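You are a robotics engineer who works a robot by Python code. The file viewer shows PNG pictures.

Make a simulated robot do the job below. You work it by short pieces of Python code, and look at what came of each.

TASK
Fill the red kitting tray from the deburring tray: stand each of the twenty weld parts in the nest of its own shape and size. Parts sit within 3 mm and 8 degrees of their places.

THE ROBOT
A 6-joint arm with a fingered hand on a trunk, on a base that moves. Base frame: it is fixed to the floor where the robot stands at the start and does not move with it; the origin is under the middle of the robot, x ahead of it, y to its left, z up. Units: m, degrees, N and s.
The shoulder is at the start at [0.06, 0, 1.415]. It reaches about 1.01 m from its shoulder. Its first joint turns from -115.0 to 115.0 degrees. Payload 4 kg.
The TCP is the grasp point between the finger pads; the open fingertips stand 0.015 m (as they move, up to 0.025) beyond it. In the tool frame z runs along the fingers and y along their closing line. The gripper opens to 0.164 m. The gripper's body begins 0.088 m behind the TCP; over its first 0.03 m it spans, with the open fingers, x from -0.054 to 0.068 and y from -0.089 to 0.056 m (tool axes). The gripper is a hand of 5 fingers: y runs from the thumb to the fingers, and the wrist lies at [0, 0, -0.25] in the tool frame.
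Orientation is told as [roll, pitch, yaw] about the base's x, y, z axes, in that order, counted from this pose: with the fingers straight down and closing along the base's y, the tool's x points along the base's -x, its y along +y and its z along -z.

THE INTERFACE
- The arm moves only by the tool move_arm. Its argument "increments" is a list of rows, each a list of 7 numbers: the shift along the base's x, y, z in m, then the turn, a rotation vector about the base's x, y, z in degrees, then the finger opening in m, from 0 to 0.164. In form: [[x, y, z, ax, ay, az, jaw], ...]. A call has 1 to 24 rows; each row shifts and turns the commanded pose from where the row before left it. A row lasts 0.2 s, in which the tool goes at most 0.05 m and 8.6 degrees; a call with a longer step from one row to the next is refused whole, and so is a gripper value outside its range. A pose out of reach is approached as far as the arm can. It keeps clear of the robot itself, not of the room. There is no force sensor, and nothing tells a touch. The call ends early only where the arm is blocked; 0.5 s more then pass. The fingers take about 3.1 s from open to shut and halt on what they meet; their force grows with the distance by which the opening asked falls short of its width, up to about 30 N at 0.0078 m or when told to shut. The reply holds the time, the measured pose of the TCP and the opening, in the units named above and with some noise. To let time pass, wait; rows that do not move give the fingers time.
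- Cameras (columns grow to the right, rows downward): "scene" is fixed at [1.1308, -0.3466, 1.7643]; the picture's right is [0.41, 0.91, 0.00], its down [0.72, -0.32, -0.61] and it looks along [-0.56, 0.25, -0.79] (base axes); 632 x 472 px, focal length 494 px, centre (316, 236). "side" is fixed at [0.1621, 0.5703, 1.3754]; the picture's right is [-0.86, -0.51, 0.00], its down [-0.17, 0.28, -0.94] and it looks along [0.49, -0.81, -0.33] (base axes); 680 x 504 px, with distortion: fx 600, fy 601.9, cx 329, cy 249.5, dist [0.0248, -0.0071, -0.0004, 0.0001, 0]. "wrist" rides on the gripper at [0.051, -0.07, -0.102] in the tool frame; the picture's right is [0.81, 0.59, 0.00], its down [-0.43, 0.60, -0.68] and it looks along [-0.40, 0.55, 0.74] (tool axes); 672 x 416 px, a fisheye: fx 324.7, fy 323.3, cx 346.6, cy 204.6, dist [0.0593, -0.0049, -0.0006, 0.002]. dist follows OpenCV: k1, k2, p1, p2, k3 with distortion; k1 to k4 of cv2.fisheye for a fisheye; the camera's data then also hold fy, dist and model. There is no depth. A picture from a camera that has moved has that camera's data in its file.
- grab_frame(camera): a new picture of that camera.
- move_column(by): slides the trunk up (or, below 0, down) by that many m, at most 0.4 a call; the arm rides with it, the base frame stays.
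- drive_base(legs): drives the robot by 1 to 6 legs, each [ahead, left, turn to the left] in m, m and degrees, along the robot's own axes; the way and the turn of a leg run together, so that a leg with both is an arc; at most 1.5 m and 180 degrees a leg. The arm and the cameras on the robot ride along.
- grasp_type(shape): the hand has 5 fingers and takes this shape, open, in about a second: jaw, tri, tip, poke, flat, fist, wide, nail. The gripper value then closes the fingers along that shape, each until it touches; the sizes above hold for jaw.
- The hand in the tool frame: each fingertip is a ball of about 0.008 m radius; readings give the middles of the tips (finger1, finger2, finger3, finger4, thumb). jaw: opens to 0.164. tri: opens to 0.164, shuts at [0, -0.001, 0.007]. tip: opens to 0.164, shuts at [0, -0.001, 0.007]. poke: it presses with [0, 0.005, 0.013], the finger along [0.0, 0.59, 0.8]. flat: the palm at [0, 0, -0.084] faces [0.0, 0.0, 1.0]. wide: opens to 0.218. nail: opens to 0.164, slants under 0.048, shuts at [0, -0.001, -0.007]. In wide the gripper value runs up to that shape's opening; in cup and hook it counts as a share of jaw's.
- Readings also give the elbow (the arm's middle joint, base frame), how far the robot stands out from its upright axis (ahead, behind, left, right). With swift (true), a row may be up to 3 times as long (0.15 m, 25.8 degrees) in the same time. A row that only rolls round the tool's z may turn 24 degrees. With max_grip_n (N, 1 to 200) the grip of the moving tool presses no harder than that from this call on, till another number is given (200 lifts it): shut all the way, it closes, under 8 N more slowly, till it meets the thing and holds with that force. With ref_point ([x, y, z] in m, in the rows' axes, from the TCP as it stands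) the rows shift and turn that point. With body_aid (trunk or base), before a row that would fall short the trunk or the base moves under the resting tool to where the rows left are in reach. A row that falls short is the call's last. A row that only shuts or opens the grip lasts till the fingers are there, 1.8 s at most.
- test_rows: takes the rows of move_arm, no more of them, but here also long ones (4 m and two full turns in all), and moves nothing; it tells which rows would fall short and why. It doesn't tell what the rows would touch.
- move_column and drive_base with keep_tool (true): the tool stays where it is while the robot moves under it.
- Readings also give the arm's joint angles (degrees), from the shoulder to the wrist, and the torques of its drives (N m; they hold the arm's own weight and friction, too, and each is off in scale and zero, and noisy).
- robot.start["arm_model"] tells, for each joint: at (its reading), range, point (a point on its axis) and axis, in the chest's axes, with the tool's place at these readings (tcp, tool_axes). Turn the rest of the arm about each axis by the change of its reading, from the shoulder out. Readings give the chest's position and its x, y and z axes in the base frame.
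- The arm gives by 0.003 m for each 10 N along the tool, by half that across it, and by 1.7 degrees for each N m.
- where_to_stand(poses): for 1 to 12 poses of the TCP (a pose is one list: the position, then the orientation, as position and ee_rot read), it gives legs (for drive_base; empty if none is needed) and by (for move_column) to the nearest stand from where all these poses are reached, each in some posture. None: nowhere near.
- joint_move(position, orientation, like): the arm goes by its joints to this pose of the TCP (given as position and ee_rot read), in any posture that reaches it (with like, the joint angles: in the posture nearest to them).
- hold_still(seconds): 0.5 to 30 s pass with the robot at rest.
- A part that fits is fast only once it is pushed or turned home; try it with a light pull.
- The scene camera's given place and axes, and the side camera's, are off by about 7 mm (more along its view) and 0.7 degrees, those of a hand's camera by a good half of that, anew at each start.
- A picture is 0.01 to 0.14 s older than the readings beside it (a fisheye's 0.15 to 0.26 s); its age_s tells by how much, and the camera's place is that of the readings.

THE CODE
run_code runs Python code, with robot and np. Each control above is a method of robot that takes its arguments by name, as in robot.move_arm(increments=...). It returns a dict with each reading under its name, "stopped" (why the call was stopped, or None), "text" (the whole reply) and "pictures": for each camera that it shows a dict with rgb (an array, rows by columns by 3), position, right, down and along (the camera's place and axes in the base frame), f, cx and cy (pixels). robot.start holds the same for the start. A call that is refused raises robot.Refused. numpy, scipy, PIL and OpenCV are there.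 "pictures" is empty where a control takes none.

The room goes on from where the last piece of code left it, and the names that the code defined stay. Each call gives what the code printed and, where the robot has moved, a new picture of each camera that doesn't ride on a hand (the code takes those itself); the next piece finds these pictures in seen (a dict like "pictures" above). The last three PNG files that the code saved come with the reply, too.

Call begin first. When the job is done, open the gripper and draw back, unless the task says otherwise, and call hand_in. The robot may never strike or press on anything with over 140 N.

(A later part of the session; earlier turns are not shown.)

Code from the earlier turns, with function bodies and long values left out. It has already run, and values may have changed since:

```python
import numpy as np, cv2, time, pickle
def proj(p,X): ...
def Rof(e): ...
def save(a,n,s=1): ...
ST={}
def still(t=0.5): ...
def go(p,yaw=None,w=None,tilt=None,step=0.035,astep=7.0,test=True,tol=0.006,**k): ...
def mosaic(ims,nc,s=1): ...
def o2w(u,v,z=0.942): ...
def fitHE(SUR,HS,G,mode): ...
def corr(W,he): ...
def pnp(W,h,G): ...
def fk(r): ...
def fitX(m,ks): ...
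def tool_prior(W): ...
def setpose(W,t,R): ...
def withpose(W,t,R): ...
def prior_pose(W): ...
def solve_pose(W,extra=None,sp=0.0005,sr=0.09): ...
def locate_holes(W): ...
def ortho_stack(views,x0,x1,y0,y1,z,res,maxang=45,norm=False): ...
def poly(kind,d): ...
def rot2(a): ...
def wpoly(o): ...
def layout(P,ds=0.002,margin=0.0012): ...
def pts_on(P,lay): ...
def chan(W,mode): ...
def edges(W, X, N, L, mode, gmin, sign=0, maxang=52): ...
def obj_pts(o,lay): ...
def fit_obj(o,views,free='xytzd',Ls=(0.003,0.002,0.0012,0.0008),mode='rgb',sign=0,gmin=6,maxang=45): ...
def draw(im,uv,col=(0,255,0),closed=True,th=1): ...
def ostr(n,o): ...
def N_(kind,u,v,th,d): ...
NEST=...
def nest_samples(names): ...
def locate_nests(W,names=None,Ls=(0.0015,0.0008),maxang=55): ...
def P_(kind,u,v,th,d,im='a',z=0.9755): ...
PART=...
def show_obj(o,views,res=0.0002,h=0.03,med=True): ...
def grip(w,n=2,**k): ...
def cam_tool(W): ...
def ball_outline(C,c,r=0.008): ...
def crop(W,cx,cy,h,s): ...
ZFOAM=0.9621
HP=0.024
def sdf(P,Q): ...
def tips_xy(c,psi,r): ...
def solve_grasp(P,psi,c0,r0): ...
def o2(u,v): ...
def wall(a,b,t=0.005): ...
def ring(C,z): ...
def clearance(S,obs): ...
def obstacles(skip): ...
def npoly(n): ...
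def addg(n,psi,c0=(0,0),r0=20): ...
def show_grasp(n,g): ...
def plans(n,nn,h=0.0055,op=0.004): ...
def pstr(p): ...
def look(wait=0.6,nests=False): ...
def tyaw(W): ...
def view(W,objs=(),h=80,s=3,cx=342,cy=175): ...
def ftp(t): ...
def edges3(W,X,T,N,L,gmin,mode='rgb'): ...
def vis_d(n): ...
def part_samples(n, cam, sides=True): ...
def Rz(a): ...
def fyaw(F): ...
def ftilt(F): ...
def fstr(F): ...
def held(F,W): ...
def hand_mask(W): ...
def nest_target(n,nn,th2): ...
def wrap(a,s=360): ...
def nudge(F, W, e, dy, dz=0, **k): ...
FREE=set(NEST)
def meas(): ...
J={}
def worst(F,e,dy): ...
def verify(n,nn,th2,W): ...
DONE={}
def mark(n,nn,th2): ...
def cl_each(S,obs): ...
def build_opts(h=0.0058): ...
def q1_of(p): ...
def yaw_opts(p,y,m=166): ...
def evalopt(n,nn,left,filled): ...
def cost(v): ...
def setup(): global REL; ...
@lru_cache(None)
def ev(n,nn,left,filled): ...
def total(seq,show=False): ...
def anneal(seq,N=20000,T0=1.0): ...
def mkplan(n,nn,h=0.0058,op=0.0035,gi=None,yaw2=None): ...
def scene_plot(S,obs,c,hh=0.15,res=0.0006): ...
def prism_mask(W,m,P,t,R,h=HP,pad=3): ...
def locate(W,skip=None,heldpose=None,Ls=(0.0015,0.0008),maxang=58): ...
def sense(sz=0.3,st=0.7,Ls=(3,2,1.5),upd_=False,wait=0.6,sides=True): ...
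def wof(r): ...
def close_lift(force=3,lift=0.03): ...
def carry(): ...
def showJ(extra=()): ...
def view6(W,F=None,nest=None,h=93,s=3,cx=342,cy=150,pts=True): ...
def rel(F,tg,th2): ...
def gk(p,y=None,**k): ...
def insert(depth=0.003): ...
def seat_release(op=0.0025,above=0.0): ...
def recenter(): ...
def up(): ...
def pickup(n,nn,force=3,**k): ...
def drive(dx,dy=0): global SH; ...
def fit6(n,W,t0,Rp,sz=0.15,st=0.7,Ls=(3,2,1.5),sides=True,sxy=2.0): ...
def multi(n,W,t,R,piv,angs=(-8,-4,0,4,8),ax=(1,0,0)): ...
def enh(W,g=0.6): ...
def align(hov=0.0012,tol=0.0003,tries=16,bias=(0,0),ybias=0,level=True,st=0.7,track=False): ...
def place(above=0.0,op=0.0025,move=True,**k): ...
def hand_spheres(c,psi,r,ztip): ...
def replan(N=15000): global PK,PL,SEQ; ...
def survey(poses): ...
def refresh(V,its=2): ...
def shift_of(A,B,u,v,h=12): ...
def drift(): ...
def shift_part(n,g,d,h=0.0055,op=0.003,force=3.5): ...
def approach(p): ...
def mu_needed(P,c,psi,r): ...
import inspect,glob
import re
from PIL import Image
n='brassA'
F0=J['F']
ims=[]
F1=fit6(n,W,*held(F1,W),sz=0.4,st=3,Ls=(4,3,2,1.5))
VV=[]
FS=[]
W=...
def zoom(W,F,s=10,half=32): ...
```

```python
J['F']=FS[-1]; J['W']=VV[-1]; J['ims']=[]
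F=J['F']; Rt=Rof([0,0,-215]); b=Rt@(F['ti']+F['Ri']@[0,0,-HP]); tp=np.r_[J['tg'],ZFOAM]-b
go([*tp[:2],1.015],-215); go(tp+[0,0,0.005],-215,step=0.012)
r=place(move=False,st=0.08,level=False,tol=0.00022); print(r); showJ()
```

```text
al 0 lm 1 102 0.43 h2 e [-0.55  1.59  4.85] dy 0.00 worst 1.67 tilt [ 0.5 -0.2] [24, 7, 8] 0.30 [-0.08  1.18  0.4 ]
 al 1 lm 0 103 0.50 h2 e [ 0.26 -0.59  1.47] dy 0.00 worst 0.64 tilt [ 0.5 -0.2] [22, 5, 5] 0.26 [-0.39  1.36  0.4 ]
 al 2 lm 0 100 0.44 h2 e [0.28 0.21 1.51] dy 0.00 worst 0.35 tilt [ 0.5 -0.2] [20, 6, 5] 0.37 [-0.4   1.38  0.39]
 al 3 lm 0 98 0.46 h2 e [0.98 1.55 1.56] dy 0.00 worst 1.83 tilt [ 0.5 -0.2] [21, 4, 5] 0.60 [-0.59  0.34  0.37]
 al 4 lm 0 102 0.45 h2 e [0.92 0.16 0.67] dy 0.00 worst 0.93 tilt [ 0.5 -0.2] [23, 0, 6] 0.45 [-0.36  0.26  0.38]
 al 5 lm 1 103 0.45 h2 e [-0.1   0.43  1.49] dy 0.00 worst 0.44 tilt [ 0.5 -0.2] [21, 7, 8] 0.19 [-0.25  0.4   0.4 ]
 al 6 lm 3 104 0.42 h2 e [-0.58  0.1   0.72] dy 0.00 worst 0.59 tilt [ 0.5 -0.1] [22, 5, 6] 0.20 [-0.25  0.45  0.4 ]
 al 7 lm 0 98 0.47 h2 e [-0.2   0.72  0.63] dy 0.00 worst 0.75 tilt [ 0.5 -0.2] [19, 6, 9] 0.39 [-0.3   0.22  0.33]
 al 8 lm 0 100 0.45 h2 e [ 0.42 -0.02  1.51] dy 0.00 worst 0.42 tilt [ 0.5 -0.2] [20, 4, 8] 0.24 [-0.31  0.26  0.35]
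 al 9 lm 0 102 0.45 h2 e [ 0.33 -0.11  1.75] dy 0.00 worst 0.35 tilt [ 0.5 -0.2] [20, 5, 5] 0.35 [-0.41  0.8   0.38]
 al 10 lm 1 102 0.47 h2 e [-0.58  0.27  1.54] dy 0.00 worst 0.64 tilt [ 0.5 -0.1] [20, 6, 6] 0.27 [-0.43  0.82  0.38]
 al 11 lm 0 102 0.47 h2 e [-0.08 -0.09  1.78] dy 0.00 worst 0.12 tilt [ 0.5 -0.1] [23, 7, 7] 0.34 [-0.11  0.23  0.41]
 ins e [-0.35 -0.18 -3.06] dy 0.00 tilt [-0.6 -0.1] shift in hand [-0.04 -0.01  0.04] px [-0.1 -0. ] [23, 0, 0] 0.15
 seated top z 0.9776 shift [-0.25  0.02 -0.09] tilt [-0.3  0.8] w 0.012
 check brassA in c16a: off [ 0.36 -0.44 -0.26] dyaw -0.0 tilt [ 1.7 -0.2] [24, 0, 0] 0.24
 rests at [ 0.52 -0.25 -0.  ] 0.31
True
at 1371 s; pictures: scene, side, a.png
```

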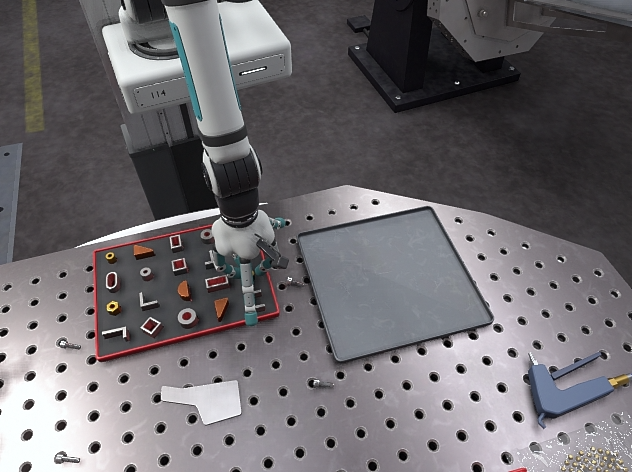

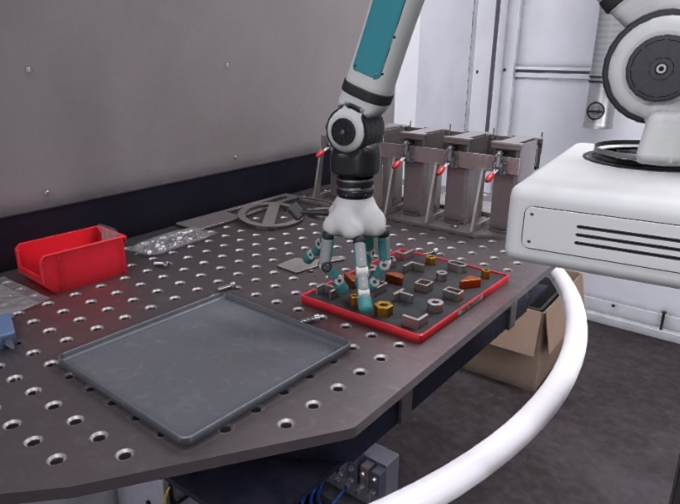

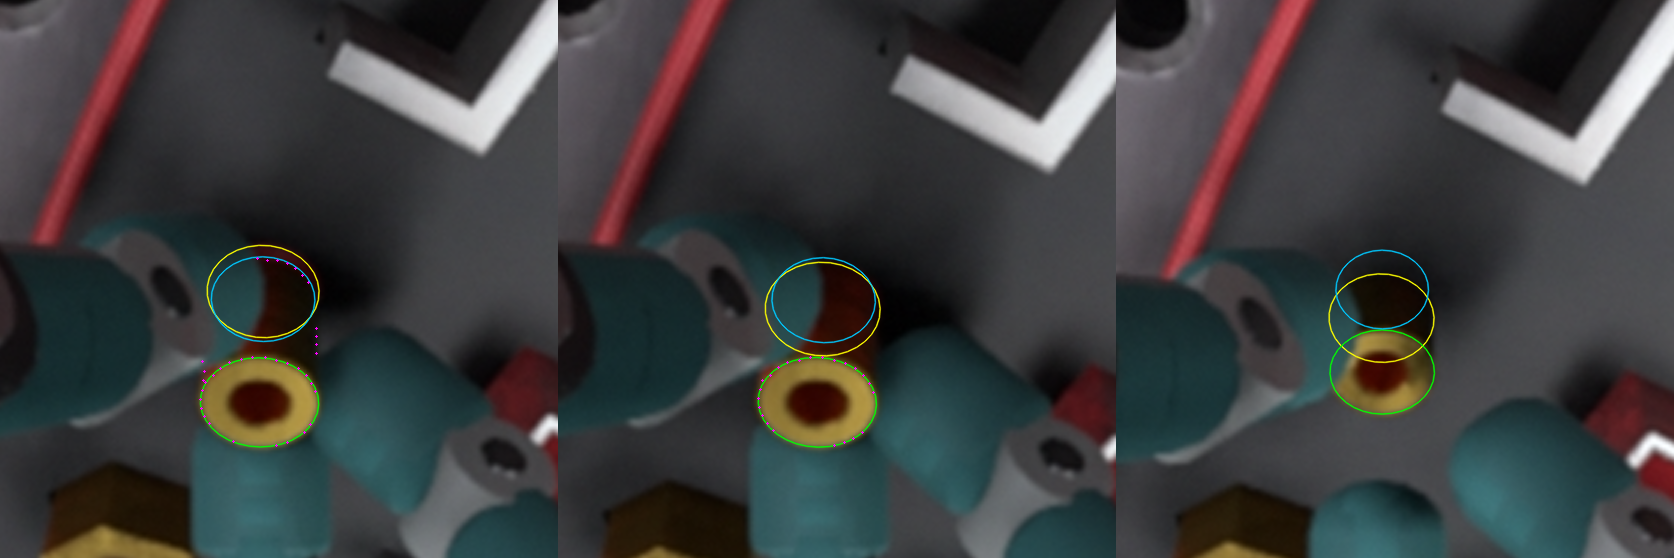

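```python
up()
V=survey([(0.63,-0.28,-225),(0.63,-0.28,-110),(0.63,-0.28,10),(0.56,-0.28,-60),(0.56,-0.28,-225),(0.56,-0.43,-225),(0.56,-0.43,-110),(0.56,-0.43,10),(0.63,-0.44,-40),(0.63,-0.44,-200)])
for W in V: print(locate(W), len(W['holes']))
import inspect
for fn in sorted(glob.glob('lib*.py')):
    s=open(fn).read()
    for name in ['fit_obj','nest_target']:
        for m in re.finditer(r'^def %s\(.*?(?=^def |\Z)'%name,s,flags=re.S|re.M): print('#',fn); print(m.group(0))
print(DONE, FREE)
```

```text
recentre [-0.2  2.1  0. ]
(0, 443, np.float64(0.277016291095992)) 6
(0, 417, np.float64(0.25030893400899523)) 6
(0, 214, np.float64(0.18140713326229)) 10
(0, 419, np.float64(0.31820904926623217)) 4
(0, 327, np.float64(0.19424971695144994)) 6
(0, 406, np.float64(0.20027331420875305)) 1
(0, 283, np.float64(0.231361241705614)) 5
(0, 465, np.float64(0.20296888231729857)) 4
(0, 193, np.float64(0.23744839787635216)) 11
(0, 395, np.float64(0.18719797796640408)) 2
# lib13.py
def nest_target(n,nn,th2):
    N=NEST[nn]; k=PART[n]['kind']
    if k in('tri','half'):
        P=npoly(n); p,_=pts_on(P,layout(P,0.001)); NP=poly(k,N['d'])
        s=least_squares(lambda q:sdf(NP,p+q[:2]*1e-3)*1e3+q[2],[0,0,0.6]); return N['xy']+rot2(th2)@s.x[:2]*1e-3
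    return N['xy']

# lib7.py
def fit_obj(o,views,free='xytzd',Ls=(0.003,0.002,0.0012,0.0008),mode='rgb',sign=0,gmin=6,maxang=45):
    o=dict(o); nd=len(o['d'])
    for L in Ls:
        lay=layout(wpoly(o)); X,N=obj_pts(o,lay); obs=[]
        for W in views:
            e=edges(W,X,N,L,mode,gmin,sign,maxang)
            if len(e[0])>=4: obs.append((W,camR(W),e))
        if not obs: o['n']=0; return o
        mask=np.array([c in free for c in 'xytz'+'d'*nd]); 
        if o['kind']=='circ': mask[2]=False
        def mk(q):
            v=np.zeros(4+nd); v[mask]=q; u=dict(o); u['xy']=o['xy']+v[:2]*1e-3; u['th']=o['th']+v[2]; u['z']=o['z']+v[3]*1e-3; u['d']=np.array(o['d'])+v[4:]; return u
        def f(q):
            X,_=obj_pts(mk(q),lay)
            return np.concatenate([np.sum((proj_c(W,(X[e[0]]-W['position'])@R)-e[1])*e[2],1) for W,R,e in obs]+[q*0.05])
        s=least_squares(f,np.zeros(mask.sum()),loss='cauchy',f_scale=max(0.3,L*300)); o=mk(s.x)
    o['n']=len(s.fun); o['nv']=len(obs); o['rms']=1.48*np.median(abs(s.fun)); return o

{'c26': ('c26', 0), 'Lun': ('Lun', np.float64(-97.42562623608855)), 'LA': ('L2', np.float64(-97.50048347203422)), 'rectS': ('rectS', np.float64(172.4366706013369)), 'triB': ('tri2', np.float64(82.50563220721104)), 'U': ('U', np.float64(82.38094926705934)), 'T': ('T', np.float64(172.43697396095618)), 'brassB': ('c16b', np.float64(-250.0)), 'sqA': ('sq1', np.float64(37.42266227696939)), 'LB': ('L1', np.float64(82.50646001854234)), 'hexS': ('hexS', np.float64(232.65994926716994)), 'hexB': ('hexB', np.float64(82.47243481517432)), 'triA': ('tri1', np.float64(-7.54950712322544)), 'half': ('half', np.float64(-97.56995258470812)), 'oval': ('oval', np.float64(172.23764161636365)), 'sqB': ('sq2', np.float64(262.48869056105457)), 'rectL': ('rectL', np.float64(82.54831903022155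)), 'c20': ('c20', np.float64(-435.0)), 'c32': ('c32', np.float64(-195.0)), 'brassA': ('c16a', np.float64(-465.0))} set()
at 1417 s; pictures: scene, side
```

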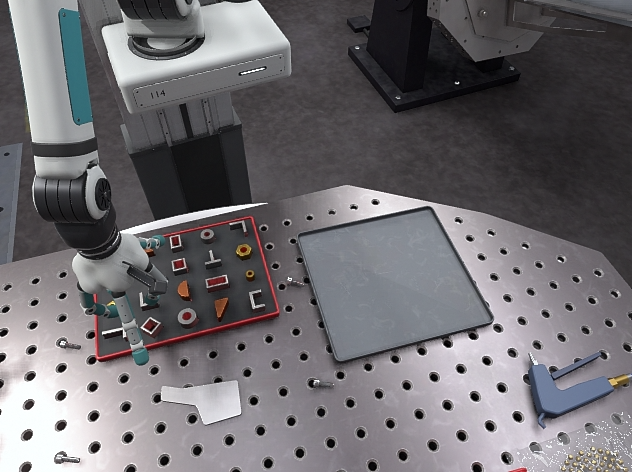

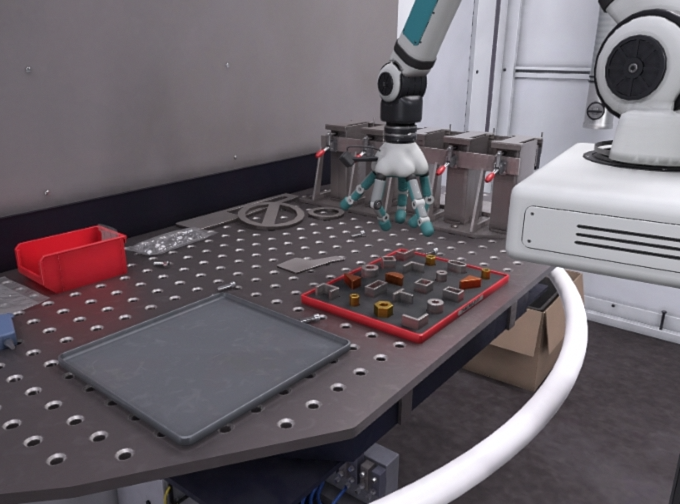

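```python
for k,(nn,th2) in DONE.items():
    o=fit_obj(PART[k],V,free='xytz',Ls=(0.002,0.0012,0.0008),maxang=55)
    tg=nest_target(k,nn,th2)
    print('%-7s %-6s off %s dyaw %5.1f top z %.4f n %d/%d rms %.2f  part %s nest %s'%(k,nn,np.round((o['xy']-tg)*1e3,2),0 if o['kind']=='circ' else wrap(o['th']-th2),o['z'],o['n'],o.get('nv',0),o.get('rms',9),np.round(o['d'],1),np.round(NEST[nn]['d'],1)))
print(len(DONE), len(set(v[0] for v in DONE.values())))
save(mosaic([V[i]['rgb'] for i in (0,3,5,7)],2),'a.png')
```

```text
c26     c26    off [-0.6  -0.06] dyaw   0.0 top z 0.9777 n 126/5 rms 0.25  part [26.3] nest [27.1]
Lun     Lun    off [-0.32 -0.14] dyaw  -1.8 top z 0.9777 n 249/5 rms 0.18  part [40.1 20.2  5.1] nest [41.1 21.2  6.2]
LA      L2     off [-0.52 -0.03] dyaw  -0.5 top z 0.9780 n 114/3 rms 0.18  part [30.1 30.3  5.3] nest [31.1 31.1  6.1]
rectS   rectS  off [ 0.29 -0.48] dyaw   0.3 top z 0.9777 n 213/7 rms 0.17  part [30.1 20.3] nest [31.1 21.2]
triB    tri2   off [-0.64 -0.13] dyaw  -0.8 top z 0.9775 n 236/6 rms 0.20  part [35.8 24.1  3.8  4. ] nest [37.2 25.1  4.8  4.9]
U       U      off [0.56 0.19] dyaw  -0.7 top z 0.9779 n 260/4 rms 0.17  part [22.2 36.2  5.1] nest [23.1 37.1  6.1]
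T       T      off [-0.7  -0.11] dyaw  -0.0 top z 0.9779 n 346/7 rms 0.19  part [30.  30.   5.1] nest [31.1 31.1  6.1]
brassB  c16b   off [-0.02 -0.67] dyaw   0.0 top z 0.9779 n 81/3 rms 0.24  part [15.8] nest [17.1]
sqA     sq1    off [-0.41 -0.87] dyaw  -0.7 top z 0.9778 n 266/6 rms 0.24  part [24.9 25.1] nest [26.1 26.2]
LB      L1     off [0.29 0.06] dyaw  -0.3 top z 0.9779 n 368/7 rms 0.18  part [30.  30.   5.1] nest [31.2 31.1  6.2]
hexS    hexS   off [-0.05 -0.82] dyaw   0.3 top z 0.9776 n 108/5 rms 0.22  part [18.8] nest [20.3]
hexB    hexB   off [ 0.52 -0.47] dyaw   0.5 top z 0.9778 n 172/4 rms 0.25  part [26.9] nest [28.]
triA    tri1   off [0.08 0.53] dyaw   0.6 top z 0.9779 n 270/6 rms 0.22  part [35.7 24.1  4.   4. ] nest [37.1 25.   4.9  4.8]
half    half   off [-0.55 -0.74] dyaw  -0.6 top z 0.9777 n 454/9 rms 0.24  part [35.2 17.8] nest [36.8 18.8]
oval    oval   off [ 0.44 -0.03] dyaw  -2.9 top z 0.9778 n 152/4 rms 0.17  part [37.5 20. ] nest [38.8 21.2]
sqB     sq2    off [-0.07 -0.69] dyaw   0.6 top z 0.9778 n 321/8 rms 0.19  part [25.1 24.9] nest [26.2 26.2]
rectL   rectL  off [-0.09 -0.44] dyaw  -0.9 top z 0.9778 n 454/9 rms 0.18  part [40.1 19.9] nest [41.1 21.2]
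c20     c20    off [-0.75 -0.24] dyaw   0.0 top z 0.9780 n 238/8 rms 0.21  part [19.6] nest [21.1]
c32     c32    off [-0.25 -0.72] dyaw   0.0 top z 0.9781 n 419/9 rms 0.32  part [31.6] nest [33.]
brassA  c16a   off [ 0.61 -0.2 ] dyaw   0.0 top z 0.9779 n 152/5 rms 0.23  part [15.6] nest [17.1]
20 20
at 1417 s; pictures: a.png
```

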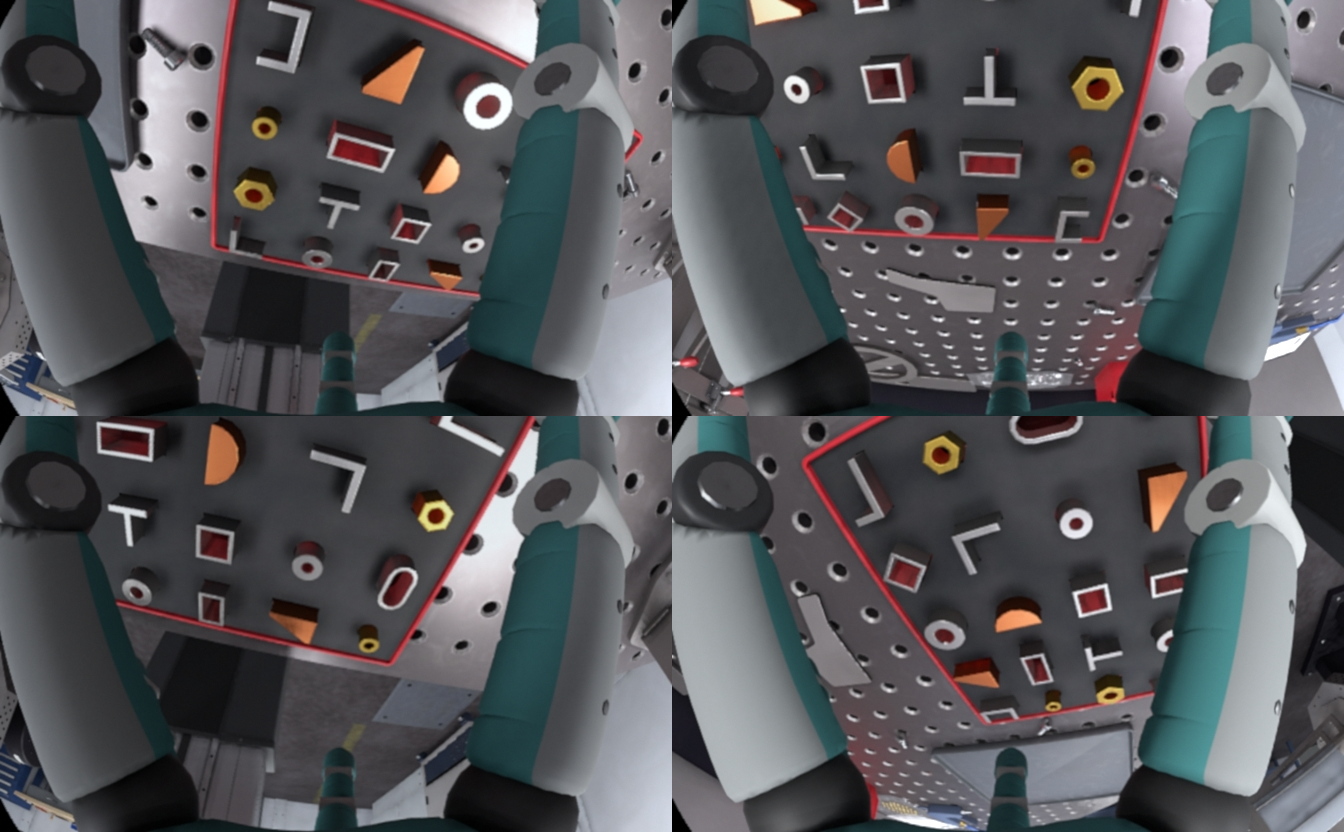

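```python
go([*ST['cp'][:2],1.15]); go([0.60,-0.10,1.17],-90); grip(0.164); still(2)
print(ST['cp'],ST['w']); drift()
S=robot.grab_frame(camera='scene')['pictures']['scene']['rgb']; S0=robot.start['pictures']['scene']['rgb']
save(np.vstack([cv2.resize(x[180:472],None,fx=2,fy=2,interpolation=cv2.INTER_CUBIC) for x in (S0,S)]),'a.png')
```

```text
[ 0.6  -0.1   1.17] 0.1626
c32 None; c20 (array([-0.7,  0.3]), 0.35); hexB None; triA None; grey c1 (array([-0. ,  0.1]), 0.97); grey c2 (array([-0. , -0.1]), 0.93); grey c3 (array([-0.1, -0. ]), 0.58); LB (array([0.8, 0.6]), 0.47); rectL (array([-0.6,  0.7]), 0.24); bolt1 (array([0.2, 0. ]), 0.96); bolt2 (array([ 0. , -0.1]), 0.99); bolt3 (array([-0.2, -0.1]), 0.97); plate (array([0.1, 0.1]), 0.98); gun (array([-0.,  0.]), 1.0); red1 (array([36.2, -8.2]), 0.27); red2 (array([0.3, 0.3]), 0.9); red3 (array([ 0. , -0.1]), 1.0); hole (array([-0., -0.]), 1.0);
at 1426 s; pictures: scene, side, a.png
```

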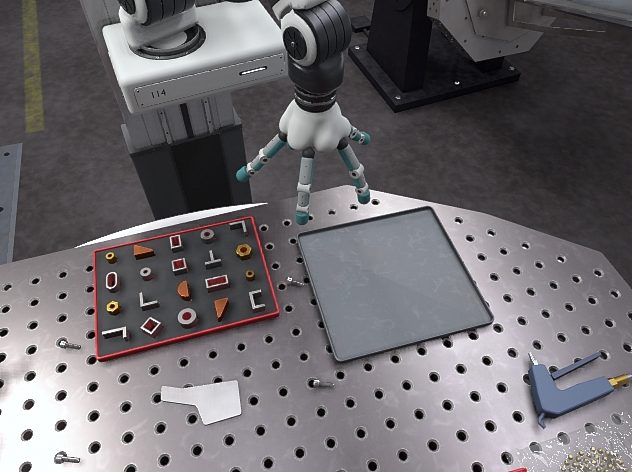

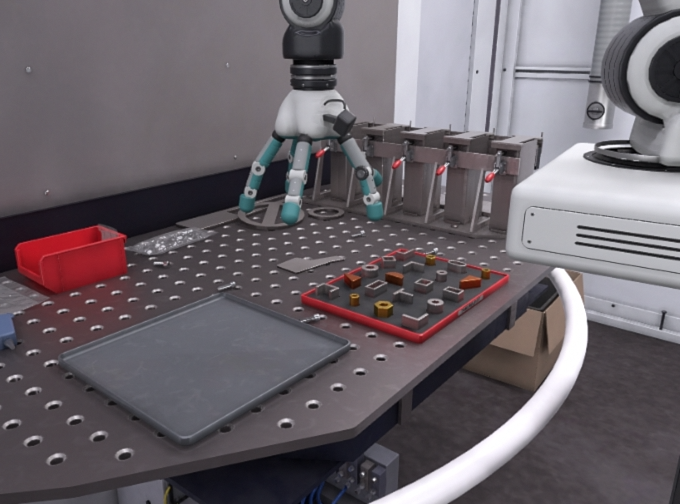

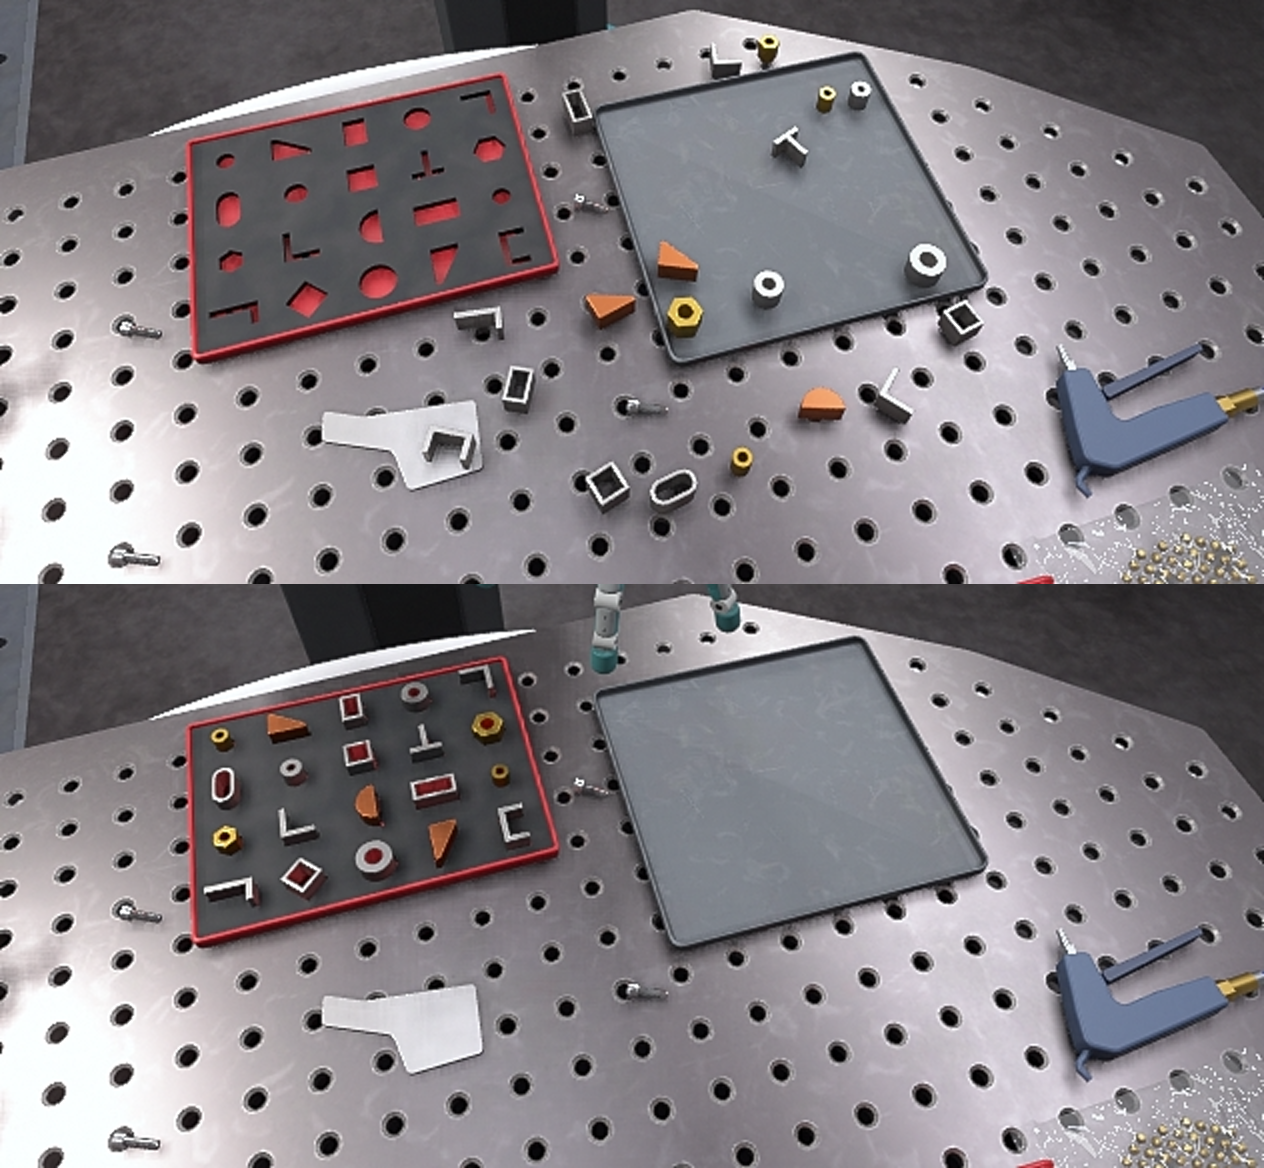

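Request:
hand_in()

```text
Handed in.
```

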